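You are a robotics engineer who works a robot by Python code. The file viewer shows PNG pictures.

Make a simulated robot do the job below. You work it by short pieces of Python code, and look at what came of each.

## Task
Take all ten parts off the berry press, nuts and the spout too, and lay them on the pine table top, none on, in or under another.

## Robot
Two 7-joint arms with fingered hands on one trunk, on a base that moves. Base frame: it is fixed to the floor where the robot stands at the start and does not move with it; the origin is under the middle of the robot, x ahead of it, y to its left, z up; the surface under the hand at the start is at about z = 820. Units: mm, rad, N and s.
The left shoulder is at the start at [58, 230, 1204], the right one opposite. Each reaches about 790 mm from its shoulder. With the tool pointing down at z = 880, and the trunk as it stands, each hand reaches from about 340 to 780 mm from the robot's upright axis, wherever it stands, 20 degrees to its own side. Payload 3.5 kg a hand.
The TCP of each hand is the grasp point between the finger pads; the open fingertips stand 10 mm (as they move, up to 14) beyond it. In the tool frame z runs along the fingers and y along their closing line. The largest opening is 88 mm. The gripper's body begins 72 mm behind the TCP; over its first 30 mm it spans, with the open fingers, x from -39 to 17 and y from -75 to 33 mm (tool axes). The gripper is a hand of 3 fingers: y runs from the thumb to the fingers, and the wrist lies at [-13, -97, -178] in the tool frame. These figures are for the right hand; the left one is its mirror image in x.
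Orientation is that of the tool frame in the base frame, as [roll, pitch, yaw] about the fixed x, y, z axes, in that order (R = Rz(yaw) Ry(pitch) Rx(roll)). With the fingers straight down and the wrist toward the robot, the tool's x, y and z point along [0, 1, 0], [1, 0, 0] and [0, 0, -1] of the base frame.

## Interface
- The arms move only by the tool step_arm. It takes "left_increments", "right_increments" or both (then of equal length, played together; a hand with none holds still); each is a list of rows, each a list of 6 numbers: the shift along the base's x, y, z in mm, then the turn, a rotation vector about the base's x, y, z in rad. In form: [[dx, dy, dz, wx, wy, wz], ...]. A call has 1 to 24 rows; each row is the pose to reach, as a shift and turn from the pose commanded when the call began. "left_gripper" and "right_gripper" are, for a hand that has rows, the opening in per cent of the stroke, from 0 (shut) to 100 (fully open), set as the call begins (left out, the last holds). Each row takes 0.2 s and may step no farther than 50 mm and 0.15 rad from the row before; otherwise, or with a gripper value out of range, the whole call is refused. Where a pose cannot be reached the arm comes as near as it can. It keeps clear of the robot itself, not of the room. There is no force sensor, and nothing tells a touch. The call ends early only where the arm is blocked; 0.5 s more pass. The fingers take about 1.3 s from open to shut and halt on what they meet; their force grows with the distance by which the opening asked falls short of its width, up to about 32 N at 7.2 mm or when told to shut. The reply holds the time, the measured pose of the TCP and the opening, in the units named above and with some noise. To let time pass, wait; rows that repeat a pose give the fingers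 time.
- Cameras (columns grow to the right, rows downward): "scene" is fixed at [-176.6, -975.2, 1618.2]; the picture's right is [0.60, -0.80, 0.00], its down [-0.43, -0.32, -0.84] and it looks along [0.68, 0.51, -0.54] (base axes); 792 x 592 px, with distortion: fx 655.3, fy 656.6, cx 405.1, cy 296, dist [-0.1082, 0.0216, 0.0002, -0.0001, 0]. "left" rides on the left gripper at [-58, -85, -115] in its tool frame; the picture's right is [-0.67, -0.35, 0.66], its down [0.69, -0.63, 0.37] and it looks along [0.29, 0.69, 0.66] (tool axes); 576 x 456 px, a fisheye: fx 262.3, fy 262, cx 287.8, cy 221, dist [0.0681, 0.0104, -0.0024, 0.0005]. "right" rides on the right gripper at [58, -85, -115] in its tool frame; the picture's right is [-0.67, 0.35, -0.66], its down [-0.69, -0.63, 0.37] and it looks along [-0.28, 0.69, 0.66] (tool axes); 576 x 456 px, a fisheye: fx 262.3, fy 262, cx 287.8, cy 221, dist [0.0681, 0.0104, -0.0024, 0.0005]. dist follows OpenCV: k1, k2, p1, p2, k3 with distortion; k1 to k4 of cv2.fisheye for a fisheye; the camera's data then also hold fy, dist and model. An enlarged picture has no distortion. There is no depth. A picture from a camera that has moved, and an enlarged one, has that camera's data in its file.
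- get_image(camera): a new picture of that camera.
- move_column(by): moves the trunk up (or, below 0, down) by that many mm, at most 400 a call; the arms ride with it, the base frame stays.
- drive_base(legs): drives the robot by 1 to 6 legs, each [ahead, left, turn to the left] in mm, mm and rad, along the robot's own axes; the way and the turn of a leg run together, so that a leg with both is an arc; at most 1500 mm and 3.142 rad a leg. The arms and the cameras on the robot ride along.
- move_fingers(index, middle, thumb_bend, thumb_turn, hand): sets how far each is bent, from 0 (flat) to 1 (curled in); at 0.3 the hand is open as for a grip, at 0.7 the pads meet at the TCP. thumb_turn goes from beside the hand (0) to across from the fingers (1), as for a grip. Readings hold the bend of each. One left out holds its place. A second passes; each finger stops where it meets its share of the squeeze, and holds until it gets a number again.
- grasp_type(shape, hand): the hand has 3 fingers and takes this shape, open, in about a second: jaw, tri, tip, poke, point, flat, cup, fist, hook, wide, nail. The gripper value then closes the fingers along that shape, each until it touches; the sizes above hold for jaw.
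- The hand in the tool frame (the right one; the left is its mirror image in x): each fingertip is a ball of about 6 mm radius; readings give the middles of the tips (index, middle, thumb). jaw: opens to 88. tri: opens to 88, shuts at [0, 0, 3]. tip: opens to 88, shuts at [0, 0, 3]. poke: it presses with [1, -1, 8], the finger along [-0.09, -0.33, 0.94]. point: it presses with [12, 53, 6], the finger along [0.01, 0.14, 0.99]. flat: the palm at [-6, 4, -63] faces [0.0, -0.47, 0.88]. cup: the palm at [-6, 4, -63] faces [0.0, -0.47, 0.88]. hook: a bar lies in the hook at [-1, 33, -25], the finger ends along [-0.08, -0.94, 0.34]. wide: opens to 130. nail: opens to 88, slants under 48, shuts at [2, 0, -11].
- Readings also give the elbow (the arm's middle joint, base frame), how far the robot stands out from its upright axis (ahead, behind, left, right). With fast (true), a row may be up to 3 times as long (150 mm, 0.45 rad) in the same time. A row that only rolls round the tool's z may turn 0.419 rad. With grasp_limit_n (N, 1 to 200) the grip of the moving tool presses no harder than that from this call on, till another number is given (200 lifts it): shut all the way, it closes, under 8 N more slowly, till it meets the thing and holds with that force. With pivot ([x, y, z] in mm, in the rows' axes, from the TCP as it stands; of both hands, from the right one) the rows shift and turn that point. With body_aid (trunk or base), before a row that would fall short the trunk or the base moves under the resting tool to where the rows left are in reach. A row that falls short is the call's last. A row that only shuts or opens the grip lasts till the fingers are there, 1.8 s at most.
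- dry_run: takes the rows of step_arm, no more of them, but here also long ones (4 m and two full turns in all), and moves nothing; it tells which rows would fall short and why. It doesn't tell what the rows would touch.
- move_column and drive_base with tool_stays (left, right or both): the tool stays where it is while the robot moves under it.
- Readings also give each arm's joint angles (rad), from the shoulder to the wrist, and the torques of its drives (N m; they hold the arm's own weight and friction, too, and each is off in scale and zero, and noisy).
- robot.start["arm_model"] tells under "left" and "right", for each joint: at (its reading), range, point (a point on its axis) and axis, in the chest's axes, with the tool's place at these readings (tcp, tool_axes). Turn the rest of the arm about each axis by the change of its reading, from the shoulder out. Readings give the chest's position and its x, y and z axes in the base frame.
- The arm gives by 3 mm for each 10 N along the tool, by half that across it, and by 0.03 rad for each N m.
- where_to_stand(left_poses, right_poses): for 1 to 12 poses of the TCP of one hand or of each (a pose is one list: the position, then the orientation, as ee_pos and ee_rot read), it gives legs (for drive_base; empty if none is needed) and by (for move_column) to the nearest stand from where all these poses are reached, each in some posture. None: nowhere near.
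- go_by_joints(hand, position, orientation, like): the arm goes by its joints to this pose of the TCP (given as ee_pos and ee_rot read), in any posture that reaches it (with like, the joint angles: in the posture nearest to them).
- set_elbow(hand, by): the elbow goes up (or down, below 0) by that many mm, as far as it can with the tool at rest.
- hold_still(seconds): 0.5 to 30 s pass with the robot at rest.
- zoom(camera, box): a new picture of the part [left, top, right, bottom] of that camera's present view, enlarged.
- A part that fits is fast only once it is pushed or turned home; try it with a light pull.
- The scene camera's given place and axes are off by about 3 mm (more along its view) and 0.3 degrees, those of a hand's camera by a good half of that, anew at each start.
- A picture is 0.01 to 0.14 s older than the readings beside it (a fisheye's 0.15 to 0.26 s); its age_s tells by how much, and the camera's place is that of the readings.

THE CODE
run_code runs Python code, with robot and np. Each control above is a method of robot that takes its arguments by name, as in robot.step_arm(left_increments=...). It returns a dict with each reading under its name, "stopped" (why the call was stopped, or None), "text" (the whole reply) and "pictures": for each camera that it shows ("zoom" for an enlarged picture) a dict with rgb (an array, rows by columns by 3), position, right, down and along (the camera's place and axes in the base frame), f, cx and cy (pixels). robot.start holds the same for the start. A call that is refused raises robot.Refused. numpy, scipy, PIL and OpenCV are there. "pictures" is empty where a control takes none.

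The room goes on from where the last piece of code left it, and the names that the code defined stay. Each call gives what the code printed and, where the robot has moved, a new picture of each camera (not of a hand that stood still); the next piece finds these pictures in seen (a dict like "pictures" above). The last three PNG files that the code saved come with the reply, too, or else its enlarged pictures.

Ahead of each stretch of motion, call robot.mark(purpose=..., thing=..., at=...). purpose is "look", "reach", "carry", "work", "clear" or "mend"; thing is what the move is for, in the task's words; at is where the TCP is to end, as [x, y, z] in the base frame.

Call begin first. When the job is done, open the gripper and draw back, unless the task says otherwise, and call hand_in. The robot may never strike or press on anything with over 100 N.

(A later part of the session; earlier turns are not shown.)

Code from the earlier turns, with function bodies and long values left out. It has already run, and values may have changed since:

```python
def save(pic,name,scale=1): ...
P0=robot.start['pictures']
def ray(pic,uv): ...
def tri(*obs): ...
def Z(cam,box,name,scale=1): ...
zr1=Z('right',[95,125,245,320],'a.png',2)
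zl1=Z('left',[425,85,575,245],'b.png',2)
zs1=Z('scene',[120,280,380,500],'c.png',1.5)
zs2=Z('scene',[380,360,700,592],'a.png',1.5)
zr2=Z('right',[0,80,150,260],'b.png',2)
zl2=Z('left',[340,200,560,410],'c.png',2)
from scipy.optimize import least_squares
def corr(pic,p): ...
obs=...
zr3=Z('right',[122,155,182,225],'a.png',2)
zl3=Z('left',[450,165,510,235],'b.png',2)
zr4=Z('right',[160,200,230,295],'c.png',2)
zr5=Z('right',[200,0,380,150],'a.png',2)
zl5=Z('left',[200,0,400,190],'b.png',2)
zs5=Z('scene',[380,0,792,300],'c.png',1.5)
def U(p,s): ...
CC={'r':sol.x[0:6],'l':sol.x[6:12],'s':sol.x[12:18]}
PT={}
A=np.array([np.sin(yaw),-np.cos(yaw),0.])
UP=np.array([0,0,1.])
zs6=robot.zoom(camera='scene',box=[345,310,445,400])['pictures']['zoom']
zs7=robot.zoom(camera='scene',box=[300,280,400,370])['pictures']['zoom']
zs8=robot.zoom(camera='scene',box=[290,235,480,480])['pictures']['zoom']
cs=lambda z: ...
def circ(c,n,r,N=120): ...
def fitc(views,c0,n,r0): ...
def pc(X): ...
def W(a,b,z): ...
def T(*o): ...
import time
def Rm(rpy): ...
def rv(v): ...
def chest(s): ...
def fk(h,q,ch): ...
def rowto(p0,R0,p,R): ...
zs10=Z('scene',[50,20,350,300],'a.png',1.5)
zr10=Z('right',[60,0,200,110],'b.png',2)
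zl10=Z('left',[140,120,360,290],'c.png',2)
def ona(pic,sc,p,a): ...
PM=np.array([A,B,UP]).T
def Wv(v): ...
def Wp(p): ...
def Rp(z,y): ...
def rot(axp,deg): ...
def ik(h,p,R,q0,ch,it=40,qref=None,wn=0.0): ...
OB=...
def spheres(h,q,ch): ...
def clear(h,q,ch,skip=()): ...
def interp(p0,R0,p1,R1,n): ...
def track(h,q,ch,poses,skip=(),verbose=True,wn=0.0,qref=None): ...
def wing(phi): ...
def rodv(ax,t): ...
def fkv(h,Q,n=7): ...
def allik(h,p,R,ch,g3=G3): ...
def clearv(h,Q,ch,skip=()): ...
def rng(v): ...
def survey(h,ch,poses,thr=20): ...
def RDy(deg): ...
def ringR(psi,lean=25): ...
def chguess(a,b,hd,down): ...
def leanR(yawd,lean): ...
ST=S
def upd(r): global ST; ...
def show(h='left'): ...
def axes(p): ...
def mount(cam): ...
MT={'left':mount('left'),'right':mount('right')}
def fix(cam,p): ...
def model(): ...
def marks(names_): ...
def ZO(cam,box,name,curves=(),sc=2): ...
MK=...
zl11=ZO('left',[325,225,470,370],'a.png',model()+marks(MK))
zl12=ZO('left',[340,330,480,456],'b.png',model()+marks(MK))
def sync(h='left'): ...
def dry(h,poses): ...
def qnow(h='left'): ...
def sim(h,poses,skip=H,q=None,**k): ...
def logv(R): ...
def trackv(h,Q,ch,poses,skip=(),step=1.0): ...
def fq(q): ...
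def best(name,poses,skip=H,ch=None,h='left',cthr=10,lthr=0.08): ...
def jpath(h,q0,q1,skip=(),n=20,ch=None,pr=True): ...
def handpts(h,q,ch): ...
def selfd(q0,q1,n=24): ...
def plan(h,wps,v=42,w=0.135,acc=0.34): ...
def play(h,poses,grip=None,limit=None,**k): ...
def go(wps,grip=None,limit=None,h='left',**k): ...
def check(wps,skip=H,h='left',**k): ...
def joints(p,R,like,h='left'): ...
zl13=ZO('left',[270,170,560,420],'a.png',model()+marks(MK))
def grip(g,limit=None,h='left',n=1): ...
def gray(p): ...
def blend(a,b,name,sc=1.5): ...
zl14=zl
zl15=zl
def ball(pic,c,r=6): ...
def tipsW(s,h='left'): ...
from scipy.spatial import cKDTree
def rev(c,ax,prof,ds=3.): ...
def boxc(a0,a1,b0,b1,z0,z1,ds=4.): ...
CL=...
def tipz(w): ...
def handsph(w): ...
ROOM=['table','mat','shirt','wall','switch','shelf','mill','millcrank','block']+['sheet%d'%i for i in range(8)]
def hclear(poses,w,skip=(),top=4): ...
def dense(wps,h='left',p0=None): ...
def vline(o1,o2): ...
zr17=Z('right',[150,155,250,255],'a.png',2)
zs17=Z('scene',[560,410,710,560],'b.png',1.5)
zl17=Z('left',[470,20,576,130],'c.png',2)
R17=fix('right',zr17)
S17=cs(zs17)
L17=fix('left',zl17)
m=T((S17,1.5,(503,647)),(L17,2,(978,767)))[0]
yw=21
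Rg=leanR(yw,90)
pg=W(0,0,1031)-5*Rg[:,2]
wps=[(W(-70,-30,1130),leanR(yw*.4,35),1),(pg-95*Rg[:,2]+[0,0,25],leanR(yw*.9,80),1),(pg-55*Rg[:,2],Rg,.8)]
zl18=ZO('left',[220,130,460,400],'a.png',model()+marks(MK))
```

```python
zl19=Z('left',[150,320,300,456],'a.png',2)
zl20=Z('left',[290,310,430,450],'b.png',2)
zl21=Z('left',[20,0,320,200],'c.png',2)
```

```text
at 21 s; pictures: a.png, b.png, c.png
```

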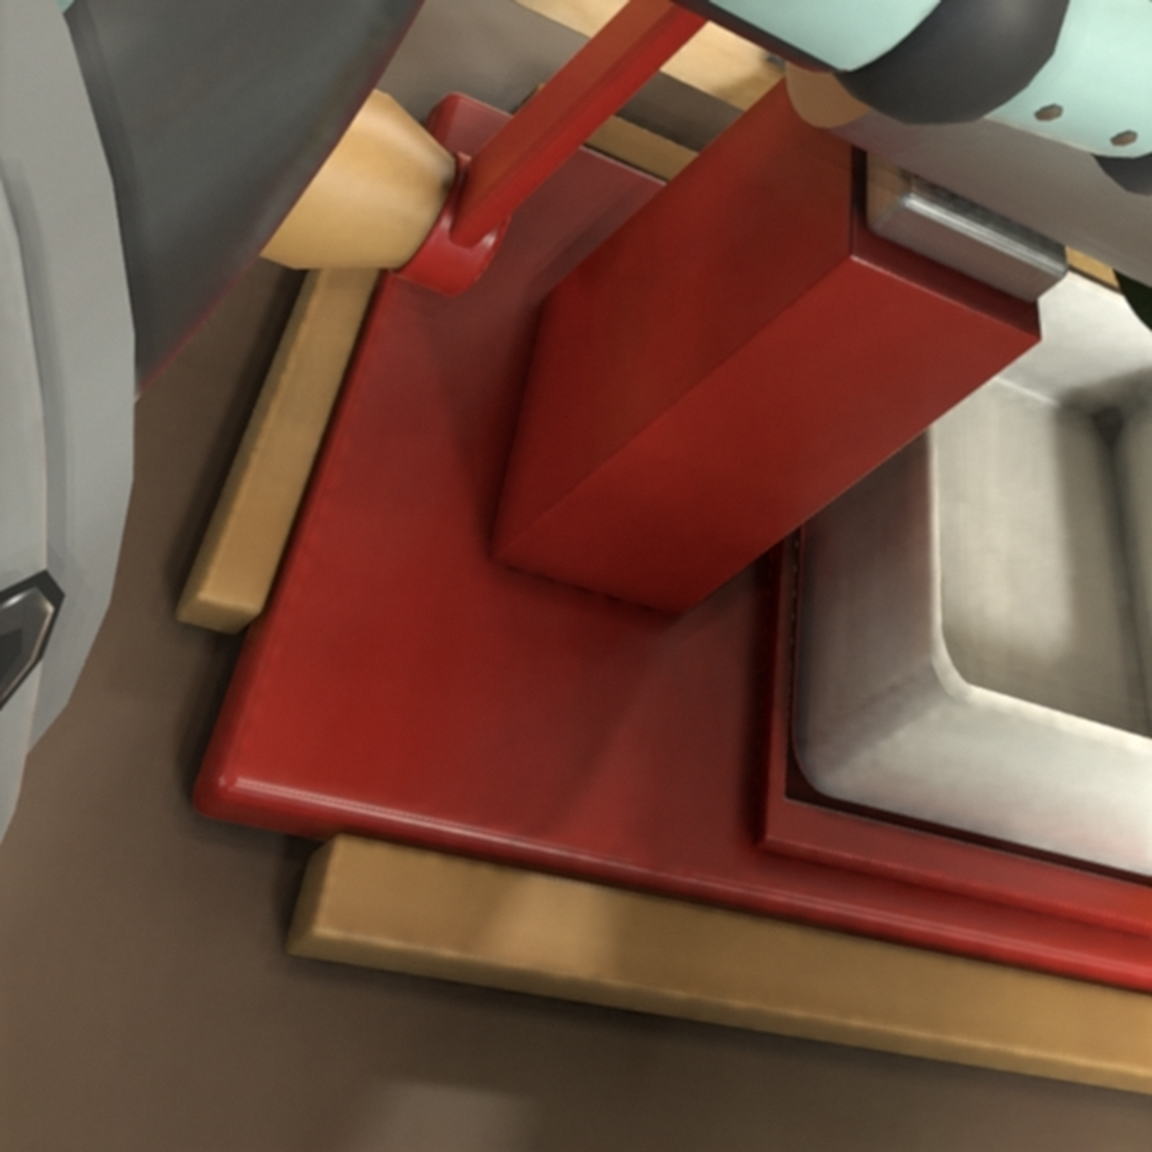

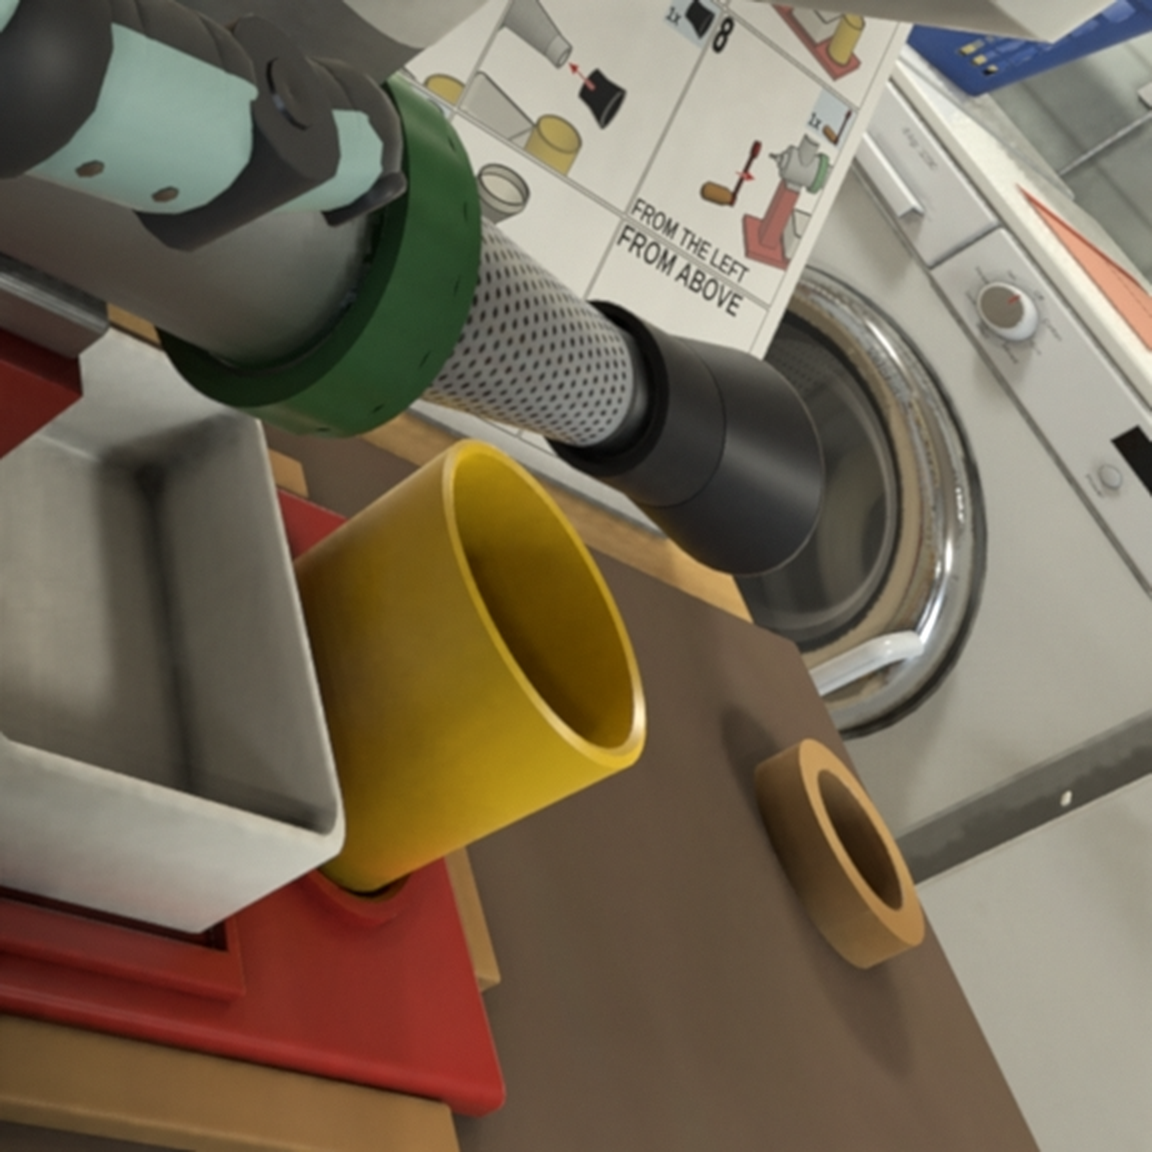

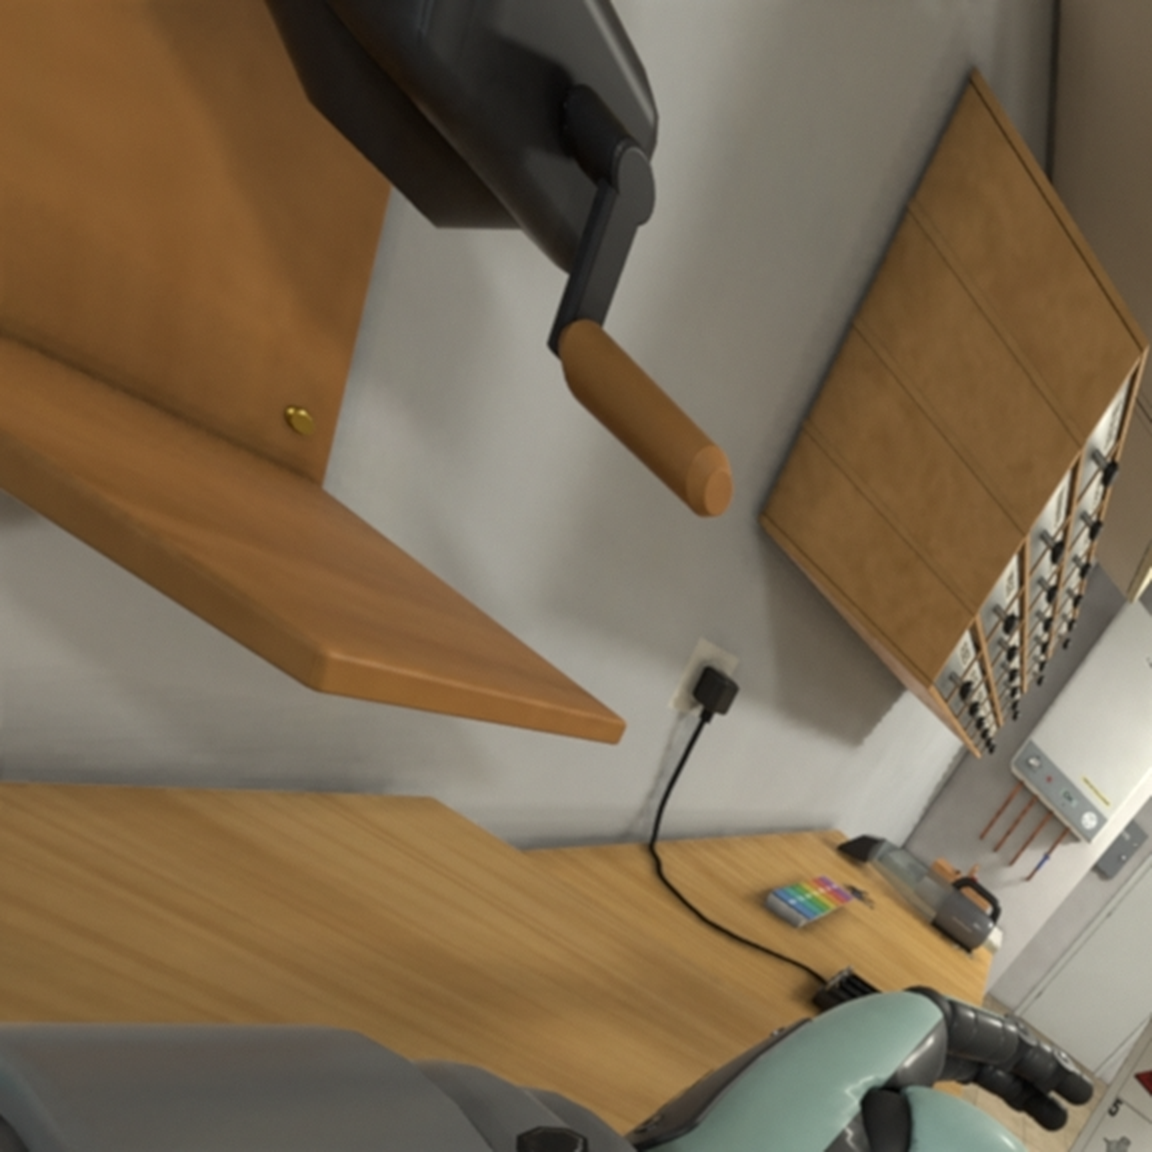

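```python
VP={'r1':(zr1,2,'R0'),'r2':(zr2,2,'R0'),'r3':(zr3,2,'R0'),'r4':(zr4,2,'R0'),'r5':(zr5,2,'R0'),'r10':(zr10,2,'R0'),'l1':(zl1,2,'L0'),'l2':(zl2,2,'L0'),'l3':(zl3,2,'L0'),'l5':(zl5,2,'L0'),'l10':(zl10,2,'L0'),
's1':(zs1,1.5,'S'),'s2':(zs2,1.5,'S'),'s5':(zs5,1.5,'S'),'s7':(zs7,1.5,'S'),'s6':(zs6,1.5,'S'),'s8':(zs8,1,'S'),'s10':(zs10,1.5,'S'),'s17':(zs17,1.5,'S'),'l11':(zl11,2,'L1'),'l12':(zl12,2,'L1'),'l13':(zl13,2,'L2'),'l14':(zl14,2,'L3'),'l15':(zl15,2,'L4'),'l17':(zl17,2,'L4'),
'l18':(zl18,2,'L5'),'l19':(zl19,2,'L5'),'l20':(zl20,2,'L5'),'l21':(zl21,2,'L5'),'r17':(zr17,2,'R1')}
ob={k:dict(v) for k,v in obs.items() if k not in('baseFL','baseFR','fenceL','strip1L','strip1R','strip2L','chestL','chestR','tabFL','colFRt','colFLt','colFLb','shelf1','shelf2')}
ob['colFLt']=dict(r3=(451,806),l3=(1075,450),s7=(442,599),l19=(853,257),l14=(648,667))
ob['colFRt']=dict(r3=(651,1043),s7=(575,692),l19=(1039,338),l11=(215,622),l14=(735,598))
ob['colFLb']=dict(r3=(283,1084),l3=(1062,752),l19=(492,558),l14=(737,677),l11=(252,710))
ob['trayrimFL'].update(l19=(767,840),l11=(428,686),l13=(515,355),l14=(909,662))
ob['trayrimFR'].update(l20=(243,990),l11=(672,513),l13=(671,258))
ob['blkFL'].update(l12=(203,584),l13=(528,815)); ob['blkBL'].update(l12=(135,441),l13=(449,679)); ob['blkFR'].update(l12=(286,538),l13=(605,789))
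ob['shelf1']=dict(s10=(868,709),r10=(640,797),l21=(327,655)); ob['shelf2']=dict(s10=(1022,648),r10=(915,798),l21=(626,723))
ob['millh']=dict(s10=(958,529),r10=(900,623),l21=(717,492)); ob['screw']=dict(s10=(903,569),r10=(723,516),l21=(301,420))
ob['cabWB']['l21']=(757,519); ob['boilerred']['l21']=(1049,779); ob['tab2L']['l21']=(834,830)
ob['sheetBR']=dict(r17=(506,588),s17=(437,526),l17=(760,874)); ob['matBR']=dict(r17=(565,748),s17=(503,647),l17=(978,767),l20=(797,644))
ob['gridR']=dict(r17=(727,314),s17=(553,200),l17=(651,713),l20=(769,309))
ob['tabBL']=dict(r2=(1077,258),r10=(840,833),l21=(433,798))
NM=list(ob); VW=sorted({v[2] for v in VP.values()}-{'S'})
def campic(x,k):
    p,sc,vw=VP[k]
    if vw=='S': return corr(p,x[0:6])
    M=axes(p); m=x[6:12] if vw[0]=='L' else x[12:18]; n=x[18+6*VW.index(vw):24+6*VW.index(vw)]
    return corr(p,np.r_[M@m[:3],M@m[3:]]+n)
NP=18+6*len(VW); SG=np.r_[3,3,3,.005,.005,.005,np.tile([1.7,1.7,1.7,.003,.003,.003],2),np.tile([.5,.5,.5,.0015,.0015,.0015],len(VW))]
def res3(x):
    X=x[NP:].reshape(-1,3); cp={k:campic(x,k) for k in VP}; out=[]
    for n,P in zip(NM,X):
        for k,p in ob[n].items():
            o=cp[k]['position']; d=ray(cp[k],U(p,VP[k][1]))[1]; v=P-o; dist=np.linalg.norm(v); out+=list(np.cross(d,v)/np.hypot(0.35,dist*0.0007))
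    D=dict(zip(NM,X))
    for grp in (['matFL','matBL','matBR'],['blkFL','blkBL','blkBR','blkFR'],['shelf1','shelf2'],['cabFB','cabWB','cabFar'],['tab2R','tab2L'],['colFLt','colFRt'],['trayrimFL','trayrimFR']):
        m=np.mean([D[g][2] for g in grp]); out+=[(D[g][2]-m)/0.7 for g in grp]
    out+=list((D['colFLt'][:2]-D['colFLb'][:2])/0.4)
    return np.r_[out,x[:NP]/SG]
x0=np.r_[np.zeros(NP),np.array([tri(*[(VP[k][0],U(p,VP[k][1])) for k,p in ob[n].items()])[0] for n in NM]).ravel()]
t0=time.time(); sol3=least_squares(res3,x0,loss='soft_l1',x_scale=np.r_[SG,np.ones(3*len(NM))],max_nfev=25); print(time.time()-t0)
np.set_printoptions(precision=4); print(sol3.x[:NP].reshape(-1,6),VW); np.set_printoptions(precision=1)
for n in NM:
    X,e=tri(*[(campic(sol3.x,k),U(p,VP[k][1])) for k,p in ob[n].items()]); print(n,pc(X),e)
```

```text
9.899755716323853
[[-2.6101  0.9451 -5.3824  0.0026  0.0033  0.0027]
 [-1.5584 -1.7369  0.5761  0.0013 -0.0014  0.0041]
 [-0.6883 -0.046  -0.8888  0.0011 -0.004  -0.0015]
 [ 0.2128 -0.0296  0.1465  0.0001 -0.0001  0.0006]
 [ 0.0107  0.2592 -0.159   0.0005  0.0002  0.0001]
 [-0.0739  0.3312 -0.0514  0.0016  0.0003  0.0002]
 [ 0.1925 -0.6325 -0.059  -0.0007 -0.0008 -0.0005]
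 [-0.0291 -0.1154  0.2253 -0.0017 -0.0001 -0.0004]
 [-0.1481 -0.0392 -0.0218  0.0006 -0.0003 -0.0002]
 [-0.1808  0.1929 -0.0738  0.0012  0.0018  0.0013]
 [ 0.0839 -0.1435  0.0841 -0.001  -0.0007 -0.0004]] ['L0', 'L1', 'L2', 'L3', 'L4', 'L5', 'R0', 'R1']
matFL [-161.8 -240.1  835.4] [0.6, 0.6, 1.0]
matBL [-161.4   86.6  835.3] [2.0, 1.1, 1.5, 2.4]
blkFL [-108.5 -198.9  870.7] [0.8, 0.5, 0.7, 0.4, 0.4]
blkBL [-108.3 -153.6  871.2] [0.1, 0.4, 0.4, 0.4, 0.6]
blkBR [ -68.  -154.   871.7] [0.4, 0.8, 0.5]
blkFR [ -69.3 -199.   870.7] [0.6, 0.6, 0.2, 0.4, 0.5]
trayrimFL [ 34.6 -49.  849.1] [0.1, 0.3, 0.3, 0.4, 0.7, 0.3, 0.2]
trayrimFR [135.2 -49.2 850.3] [1.1, 0.4, 0.5, 0.4, 0.6, 0.7]
cabFB [-287.5  535.6 1116.6] [0.2, 0.3, 0.2]
cabWB [-474.9  535.4 1117.6] [0.4, 0.4, 0.2, 0.2]
cabFar [-285.7 1228.7 1116.9] [0.7, 0.7]
tab2R [  22.2 1312.2  757.6] [0.8, 0.5, 0.4]
tab2L [-466.7 1324.8  751.7] [0.8, 4.1, 3.4]
redbtn [-137.3 1164.5  910.4] [0.7, 0.5, 0.9]
knobF [-267.3  595.3 1148.7] [0.4, 0.2, 0.2]
knobP [-267.2  595.1 1231.4] [0.1, 0.2, 0.4]
boilerred [-140.  2161.3 1264.1] [1.8, 0.7, 1.6]
sheetTL [  39.7  268.7 1084.1] [0.1, 0.5, 0.5]
colFLt [-21.9 -22.7 941.4] [0.2, 0.4, 0.3, 0.1, 0.5]
colFRt [ 15.1 -21.9 940.5] [1.0, 0.5, 0.2, 0.7, 0.8]
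colFLb [-22.3 -23.1 849.4] [1.3, 0.3, 0.7, 1.2, 2.7]
shelf1 [-328.    80.8  978.4] [0.8, 0.4, 0.8]
shelf2 [-329.1  216.8  979.3] [0.9, 0.7, 0.4]
millh [-297.4  148.9 1099.3] [1.4, 0.3, 1.1]
screw [-461.6  207.  1002. ] [0.6, 0.6, 0.3]
sheetBR [460.3 117.9 824.5] [0.4, 0.3, 0.3]
matBR [496.9  87.7 835.7] [0.2, 0.6, 0.7, 0.4]
gridR [450.9 164.6 906.7] [0.3, 0.3, 0.5, 0.4]
tabBL [-452.4  303.2  822.5] [0.6, 0.6, 0.0]
at 21 s; pictures: none, as the robot has not moved
```

```python
CC['s']=sol3.x[0:6]; MT['left']=sol3.x[6:12]; MT['right']=sol3.x[12:18]
cp={k:campic(sol3.x,k) for k in VP}
for n in NM: PT[n]=tri(*[(cp[k],U(p,VP[k][1])) for k,p in ob[n].items()])[0]
V=lambda k,pts:(cp[k],VP[k][1],pts)
fits={
'spout end':([V('s6',[(935,560),(895,508),(820,552),(770,630),(754,690),(800,733),(870,695),(915,635)]),V('r4',[(943,722),(765,873)]),V('l20',[(823,480),(790,385),(750,574),(805,540)])],W(171,0,970),A,20),
'spout seam':([V('s6',[(770,463),(720,485),(685,525),(667,570),(668,610)]),V('r4',[(828,622),(685,737),(760,686)]),V('l20',[(725,430),(700,360),(700,490),(650,505)])],W(146,0,970),A,15),
'ring back':([V('s6',[(330,94),(262,120),(200,185),(165,255),(156,320)]),V('r4',[(460,56),(153,268),(300,143),(380,90),(220,203)]),V('l20',[(405,250),(370,335),(240,406),(175,368)])],W(35,0,970),A,30),
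'ring front':([V('s6',[(487,215),(455,152),(400,140),(310,185),(250,275),(232,380),(300,450)]),V('r4',[(535,160),(243,360),(385,232)]),V('l20',[(482,230),(455,130),(440,372),(350,434)])],W(54,0,970),A,30),
'cup top':([V('s2',[(92,160),(160,115),(226,157),(160,205)]),V('r4',[(577,900),(615,795),(889,900),(740,1062),(630,1025),(850,1010)]),V('l20',[(470,440),(443,490),(646,715),(615,765),(560,510),(500,665)])],W(179,0,915),UP,28),
'body back':([V('l3',[(609,200),(640,170),(760,215),(870,330),(918,440),(890,470),(800,432)]),V('r3',[(390,595),(440,524),(560,446)]),V('s7',[(360,410),(385,320),(440,270)])],W(-35,0,970),A,22),
'hub back':([V('l3',[(473,382),(490,376),(560,425),(612,505)]),V('r3',[(333,382),(400,318),(480,283)]),V('s7',[(326,325),(345,277),(395,250)])],W(-60,0,970),A,12),
'collar':([V('s7',[(467,235),(520,272),(570,279),(650,262),(702,215)]),V('l18',[(447,565),(460,615),(510,680),(555,708)])],W(0,0,1020),UP,19),
}
FC={}
for k,v in fits.items():
    x,e=fitc(*v); FC[k]=x; print(k,pc(x),round(x[3],1),round(e,2))
```

```text
spout end [169.5  -0.9 971.2] 19.4 0.77
spout seam [143.6  -0.7 970.9] 15.0 0.45
ring back [ 33.2  -1.2 971.6] 29.2 0.53
ring front [ 51.3  -0.4 971.3] 28.7 0.43
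cup top [176.9  -0.7 915.7] 29.8 0.98
body back [-40.   -1.  971.8] 23.4 1.18
hub back [-65.2  -1.3 971.6] 11.6 0.42
collar [  -2.8   -1.5 1020.8] 19.8 0.91
at 21 s; pictures: none, as the robot has not moved
```

```python
O=W(-2.6,-1.1,971.5); ZA=971.5; ZT=821.
for k in CL: CL[k]=CL[k]+[0,0,1.]
TREE={k:cKDTree(v) for k,v in CL.items()}
pg=W(0,0,1032)-5*Rg[:,2]
go([(pg,Rg,.45)]); show()
grip(0,20); show()
zl=ZO('left',[220,130,460,400],'a.png')
zs=ZO('scene',[290,250,410,370],'b.png',[ball(cs(P0['scene']),c) for c in tipsW(ST)]+model(),1.5)
```

```text
rows 4 off [-1.1  0.4  2.4] [3.0, 4.0, -3.0] mrad
t 22.5 left tcp [  -5.8   -1.4 1034.4] z [0.935, 0.355, -0.003] y [-0.355, 0.935, 0.004] w 66.6
   q [0.246, 0.267, -0.222, 2.131, 0.681, -0.698, 1.621] elbow [-245.7 -383.3  885.1] tips [[-5.4, 37.8, 3.1], [8.5, 38.2, 4.1], [-0.3, -38.4, 2.9]] tau [7.85, 0.43, 2.41, 3.53, -0.14, 0.25, 0.05]
rows 1 off [-0.7  0.7  1.9] [3.0, 4.0, -3.0] mrad
   width 31.2 tips [[-5.2, 22.5, 3.1], [8.9, 22.8, 3.8], [-0.1, -22.6, 2.2]]
t 25.7 left tcp [  -5.3   -1.1 1033.9] z [0.935, 0.355, -0.003] y [-0.355, 0.935, 0.004] w 31.2
   q [0.246, 0.265, -0.223, 2.129, 0.677, -0.696, 1.62] elbow [-241.8 -386.   882.4] tips [[-5.2, 22.5, 3.1], [8.9, 22.8, 3.8], [-0.1, -22.6, 2.2]] tau [6.39, 0.18, 1.58, 3.6, -0.17, 0.03, -0.08]
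at 26 s; pictures: scene, left, a.png, b.png
```

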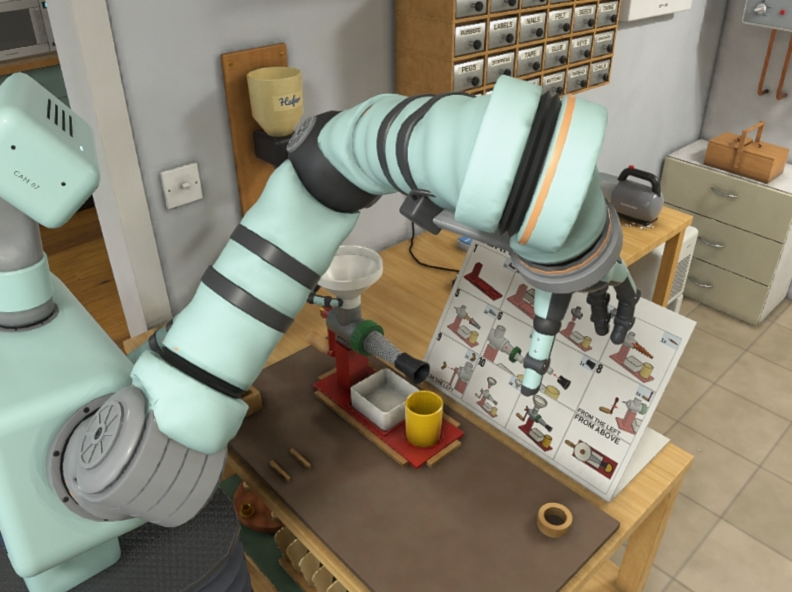

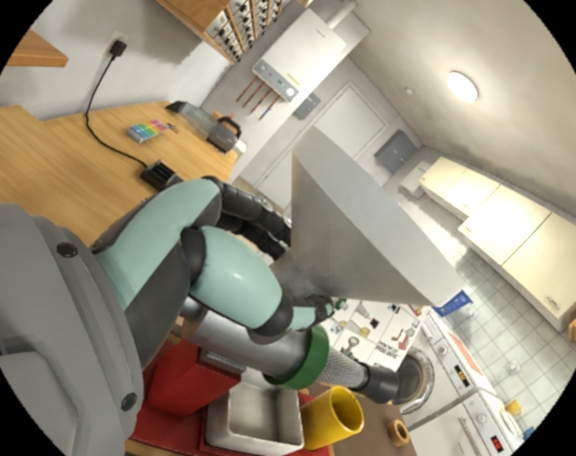

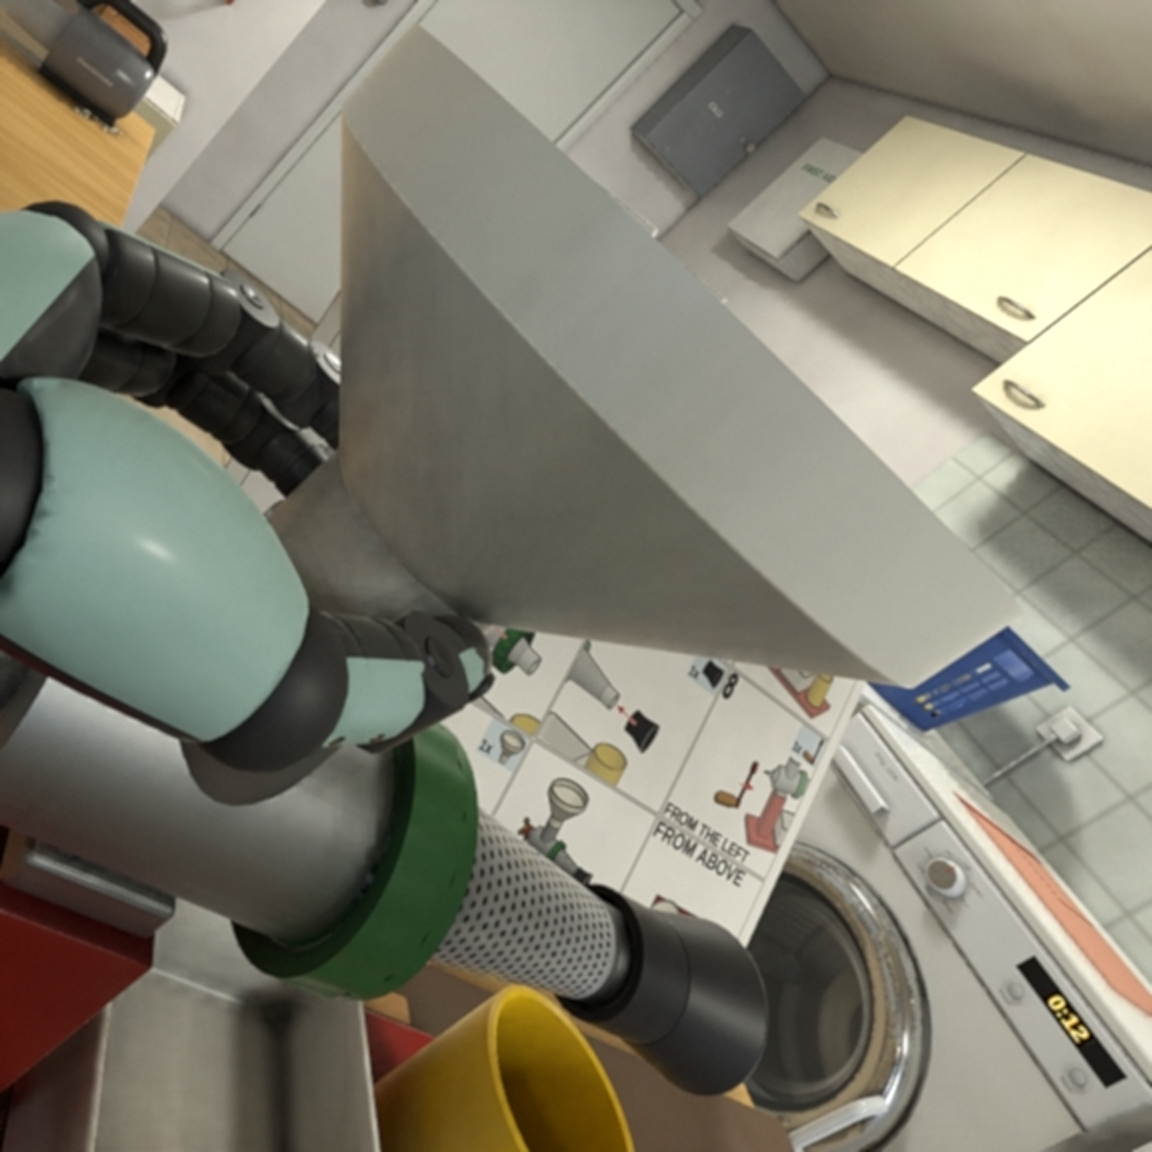

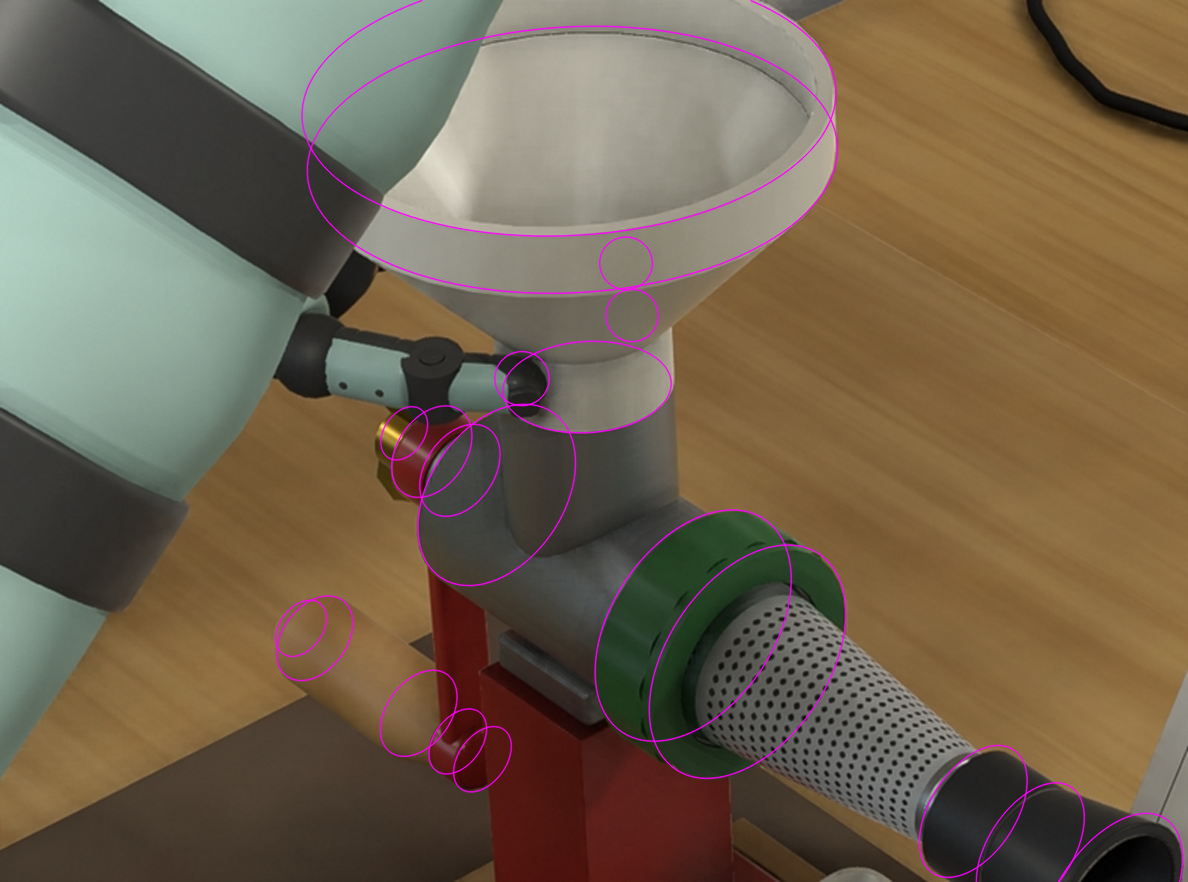

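```python
robot.mark(purpose='carry',thing='hopper',at=W(-275,170,850).tolist())
go([(pg+[0,0,12],Rg,.12)]); show()
def SC(name,box=[290,235,480,480],sc=1.5):
    z=robot.zoom(camera='scene',box=box)['pictures']['zoom']; save(z,name,sc); return z
z=SC('a.png'); blend(zs8,z,'b.png',1.5)
```

```text
rows 5 off [0.2 0.1 0.8] [2.0, 5.0, -3.0] mrad
t 27.0 left tcp [  -4.4   -1.7 1044.8] z [0.935, 0.355, -0.004] y [-0.355, 0.935, 0.004] w 30.8
   q [0.264, 0.257, -0.211, 2.152, 0.681, -0.745, 1.648] elbow [-242.8 -380.2  884.6] tips [[-5.2, 22.5, 3.1], [8.9, 22.8, 3.8], [-0.1, -22.6, 2.2]] tau [8.25, -0.78, 2.34, 4.05, -0.07, 0.46, 0.05]
at 27 s; pictures: scene, left, a.png, b.png
```

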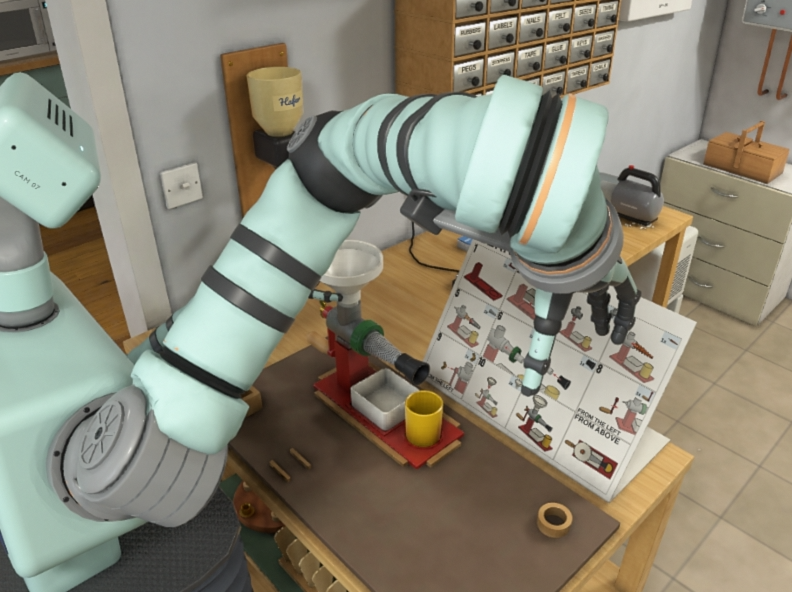

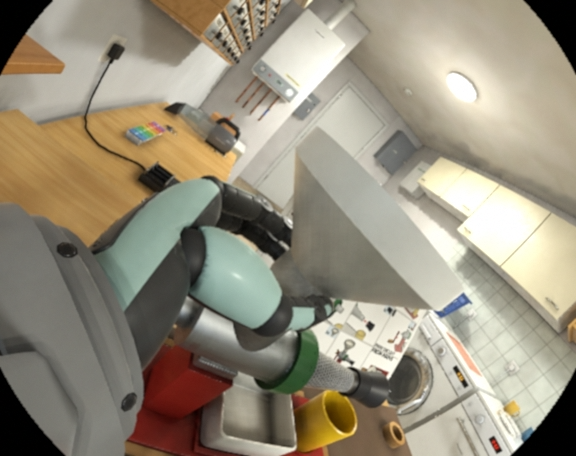

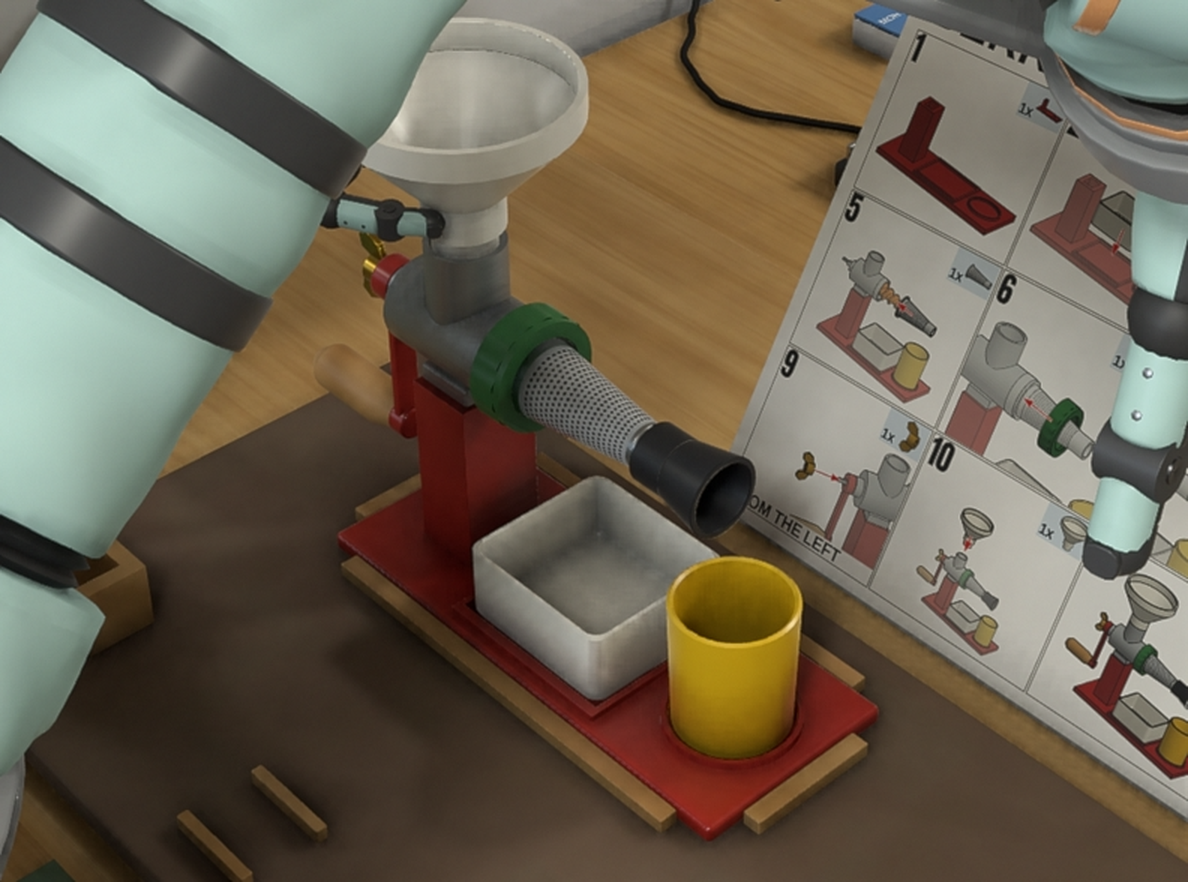

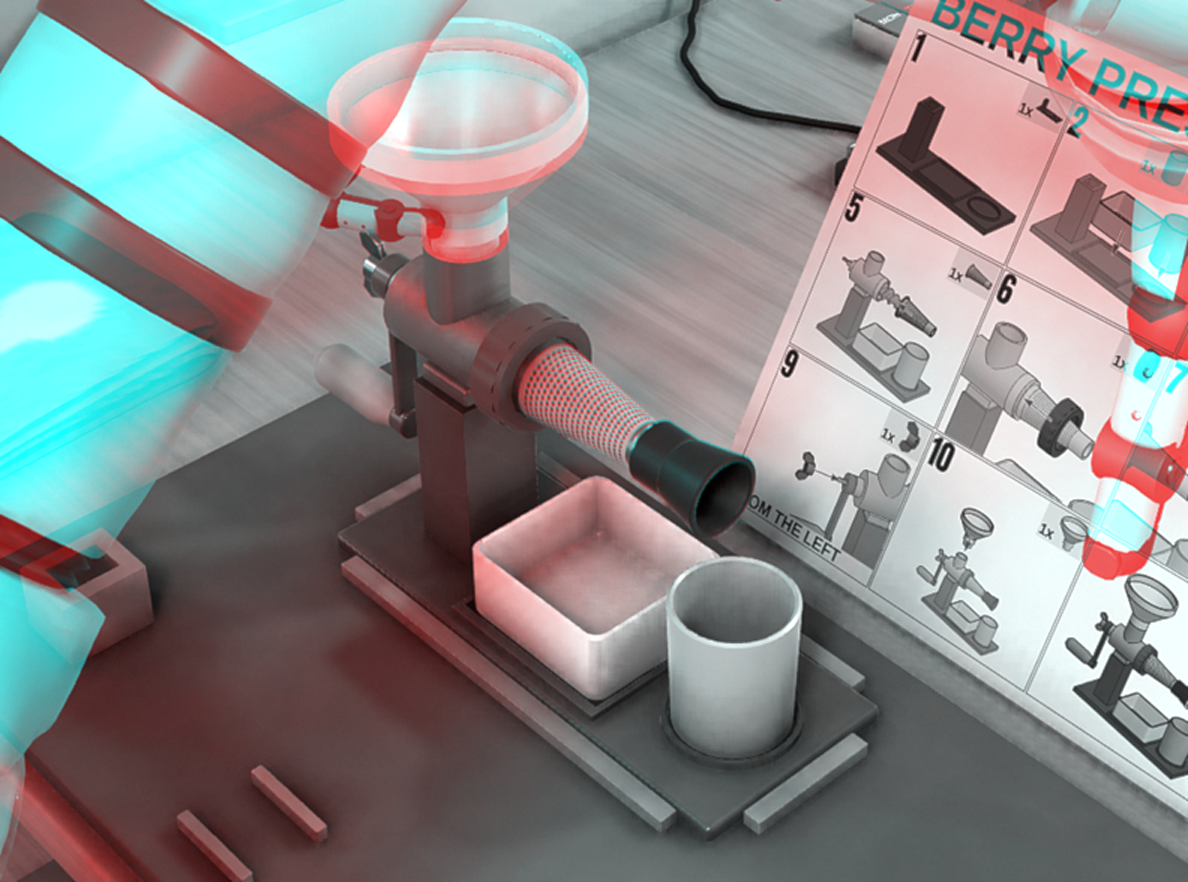

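```python
go([(pg+[0,0,45],Rg,.35)]); show()
hc=[circ(W(0,0,z+44),UP,r_) for z,r_ in((1096,58),(1082,58),(1021,19.8),(1003,15))]
zs=ZO('scene',[290,215,410,335],'a.png',hc,1.5)
zl=ZO('left',[200,110,470,380],'b.png',hc)
```

```text
rows 4 off [ 1.1 -0.7 -0.3] [0.0, 5.0, -3.0] mrad
t 28.1 left tcp [  -3.6   -2.5 1076.7] z [0.935, 0.355, -0.004] y [-0.355, 0.935, 0.002] w 30.8
   q [0.325, 0.243, -0.176, 2.208, 0.702, -0.887, 1.737] elbow [-235.7 -361.4  889.9] tips [[-5.2, 22.5, 3.1], [8.9, 22.8, 3.8], [-1.2, -22.6, 2.3]] tau [8.38, -0.65, 2.39, 3.62, -0.21, 0.5, 0.01]
at 28 s; pictures: scene, left, a.png, b.png
```

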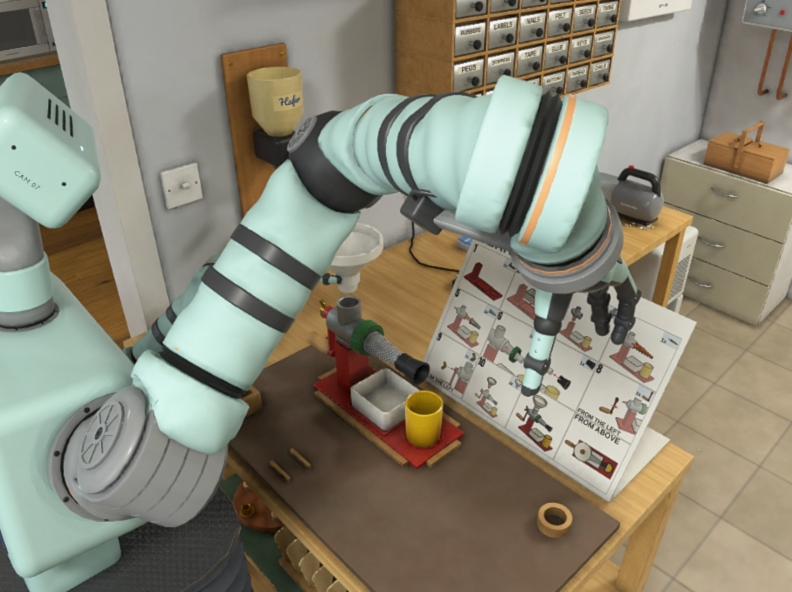

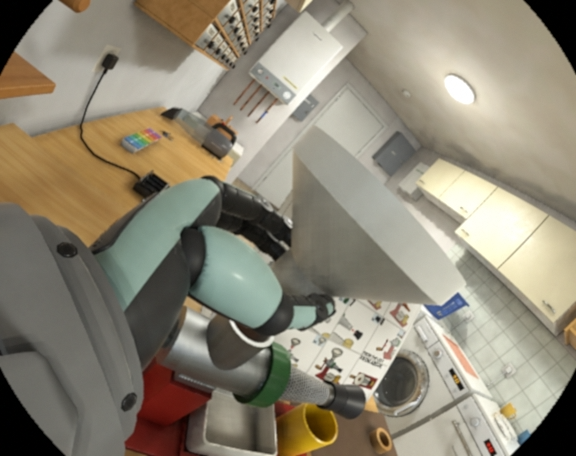

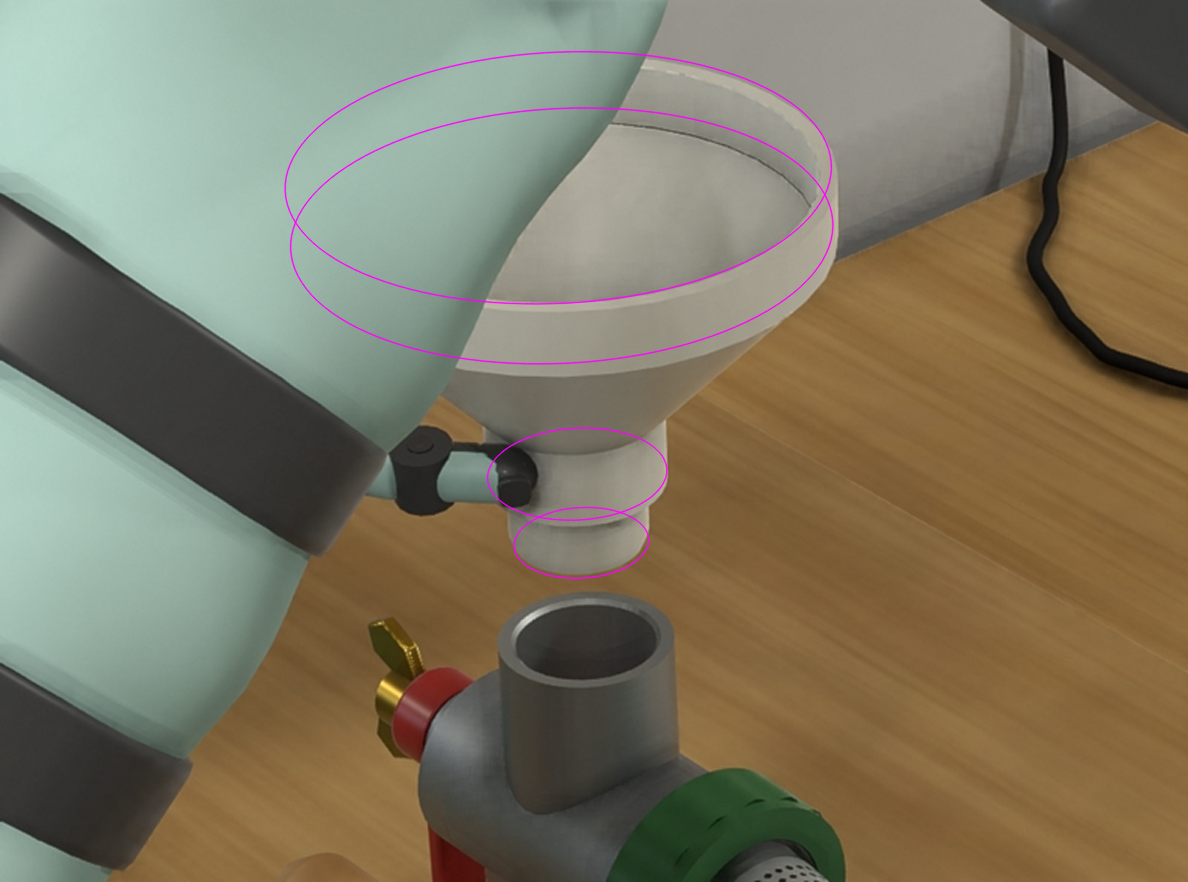

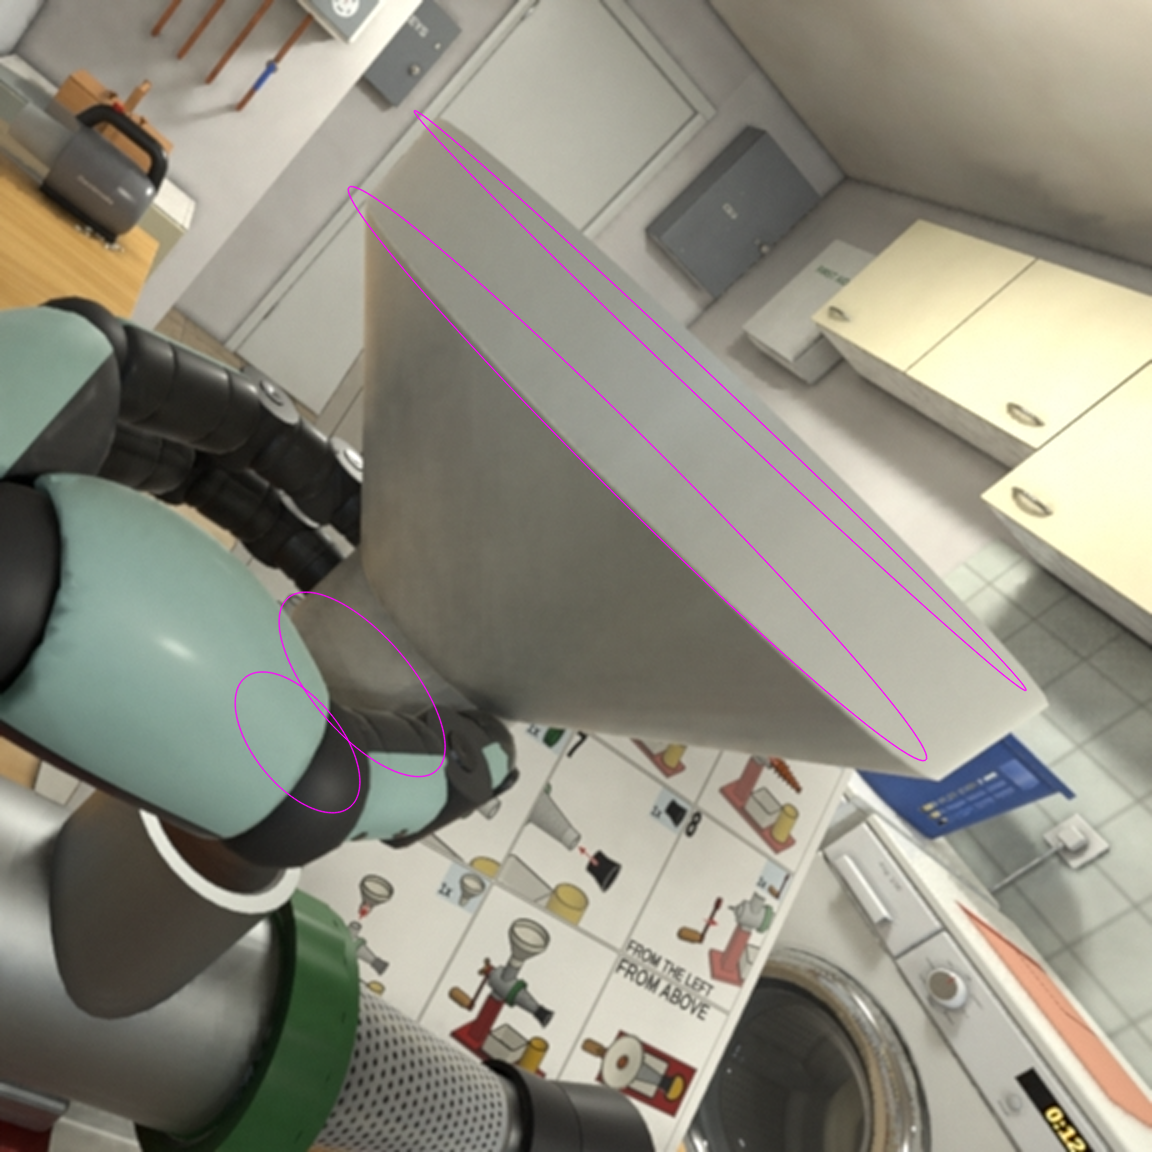

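```python
def meas(h='left'): return np.array(ST[h+'_ee_pos']),Rm(ST[h+'_ee_rot'])
def attach(cloud,pose=None):
    p,R=pose or meas(); return ((cloud@PM.T+[O[0],O[1],0])-p)@R
def placed(ct,pose): return (pose[0]+ct@pose[1].T-[O[0],O[1],0])@PM
def oclear(ct,poses,skip=(),top=3):
    res_={}; ct=ct[::3]
    for i,ps in enumerate(poses):
        C=placed(ct,ps)
        for k in list(TREE)+ROOM:
            if k in skip: continue
            if k in TREE: d=TREE[k].query(C,distance_upper_bound=80)[0].min()
            else: b=np.array(OB[k],float); d=np.linalg.norm(np.maximum(np.maximum(b[0::2]-C,C-b[1::2]),0),axis=1).min()
            if d<1e8: res_[k]=min(res_.get(k,(1e9,)),(round(float(d)),i))
    return sorted([(v,k) for k,v in res_.items()])[:top]
OB['table']=(-452,509,-249,308,700,821); OB['shelf']=(-470,-323,76,222,965,982)
hop=rev([0,0,0],[0,0,1],[(1048,15.5),(1064,15.5),(1064,19.8),(1080,19.8),(1125,58),(1139,58),(1139,53)])
hop=(hop-[0,0,1077])@(PM.T@rv(Rg[:,1]*np.radians(1.5))@PM).T+[0,0,1077]
HT=attach(hop); del TREE['hopper']; OB.pop('hopper')
Rq=leanR(80,30.5); zl_=placed(HT,(W(-268,168,852),Rq)); print(zl_.min(0),zl_.max(0))
wps=[(W(-120,60,1060),leanR(48,60),.9),(W(-215,160,915),leanR(76,34),.9),(W(-262,168,868),Rq,.5,12),(W(-268,168,858),Rq,.25)]
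r=check(wps); D=dense(plan('left',wps)); print(hclear(D,34)); print(oclear(HT,D))
```

```text
[-318.8  137.7  820.8] [-202.1  253.5  929.4]
rows 17 e 0 lim 0.29 vmax 0.10 (39, 'palm', 'shelf') [0.8 0.3 -0.1 1.1 0.2 -1.6 2.2] | every row is in reach
[((21, 'middle', 62), 'table'), ((36, 'wrist', 49), 'wing'), ((39, 'index', 59), 'shelf'), ((40, 'middle', 0), 'body')]
[((6, 62), 'table'), ((21, 5), 'body'), ((43, 57), 'shelf')]
at 28 s; pictures: scene
```

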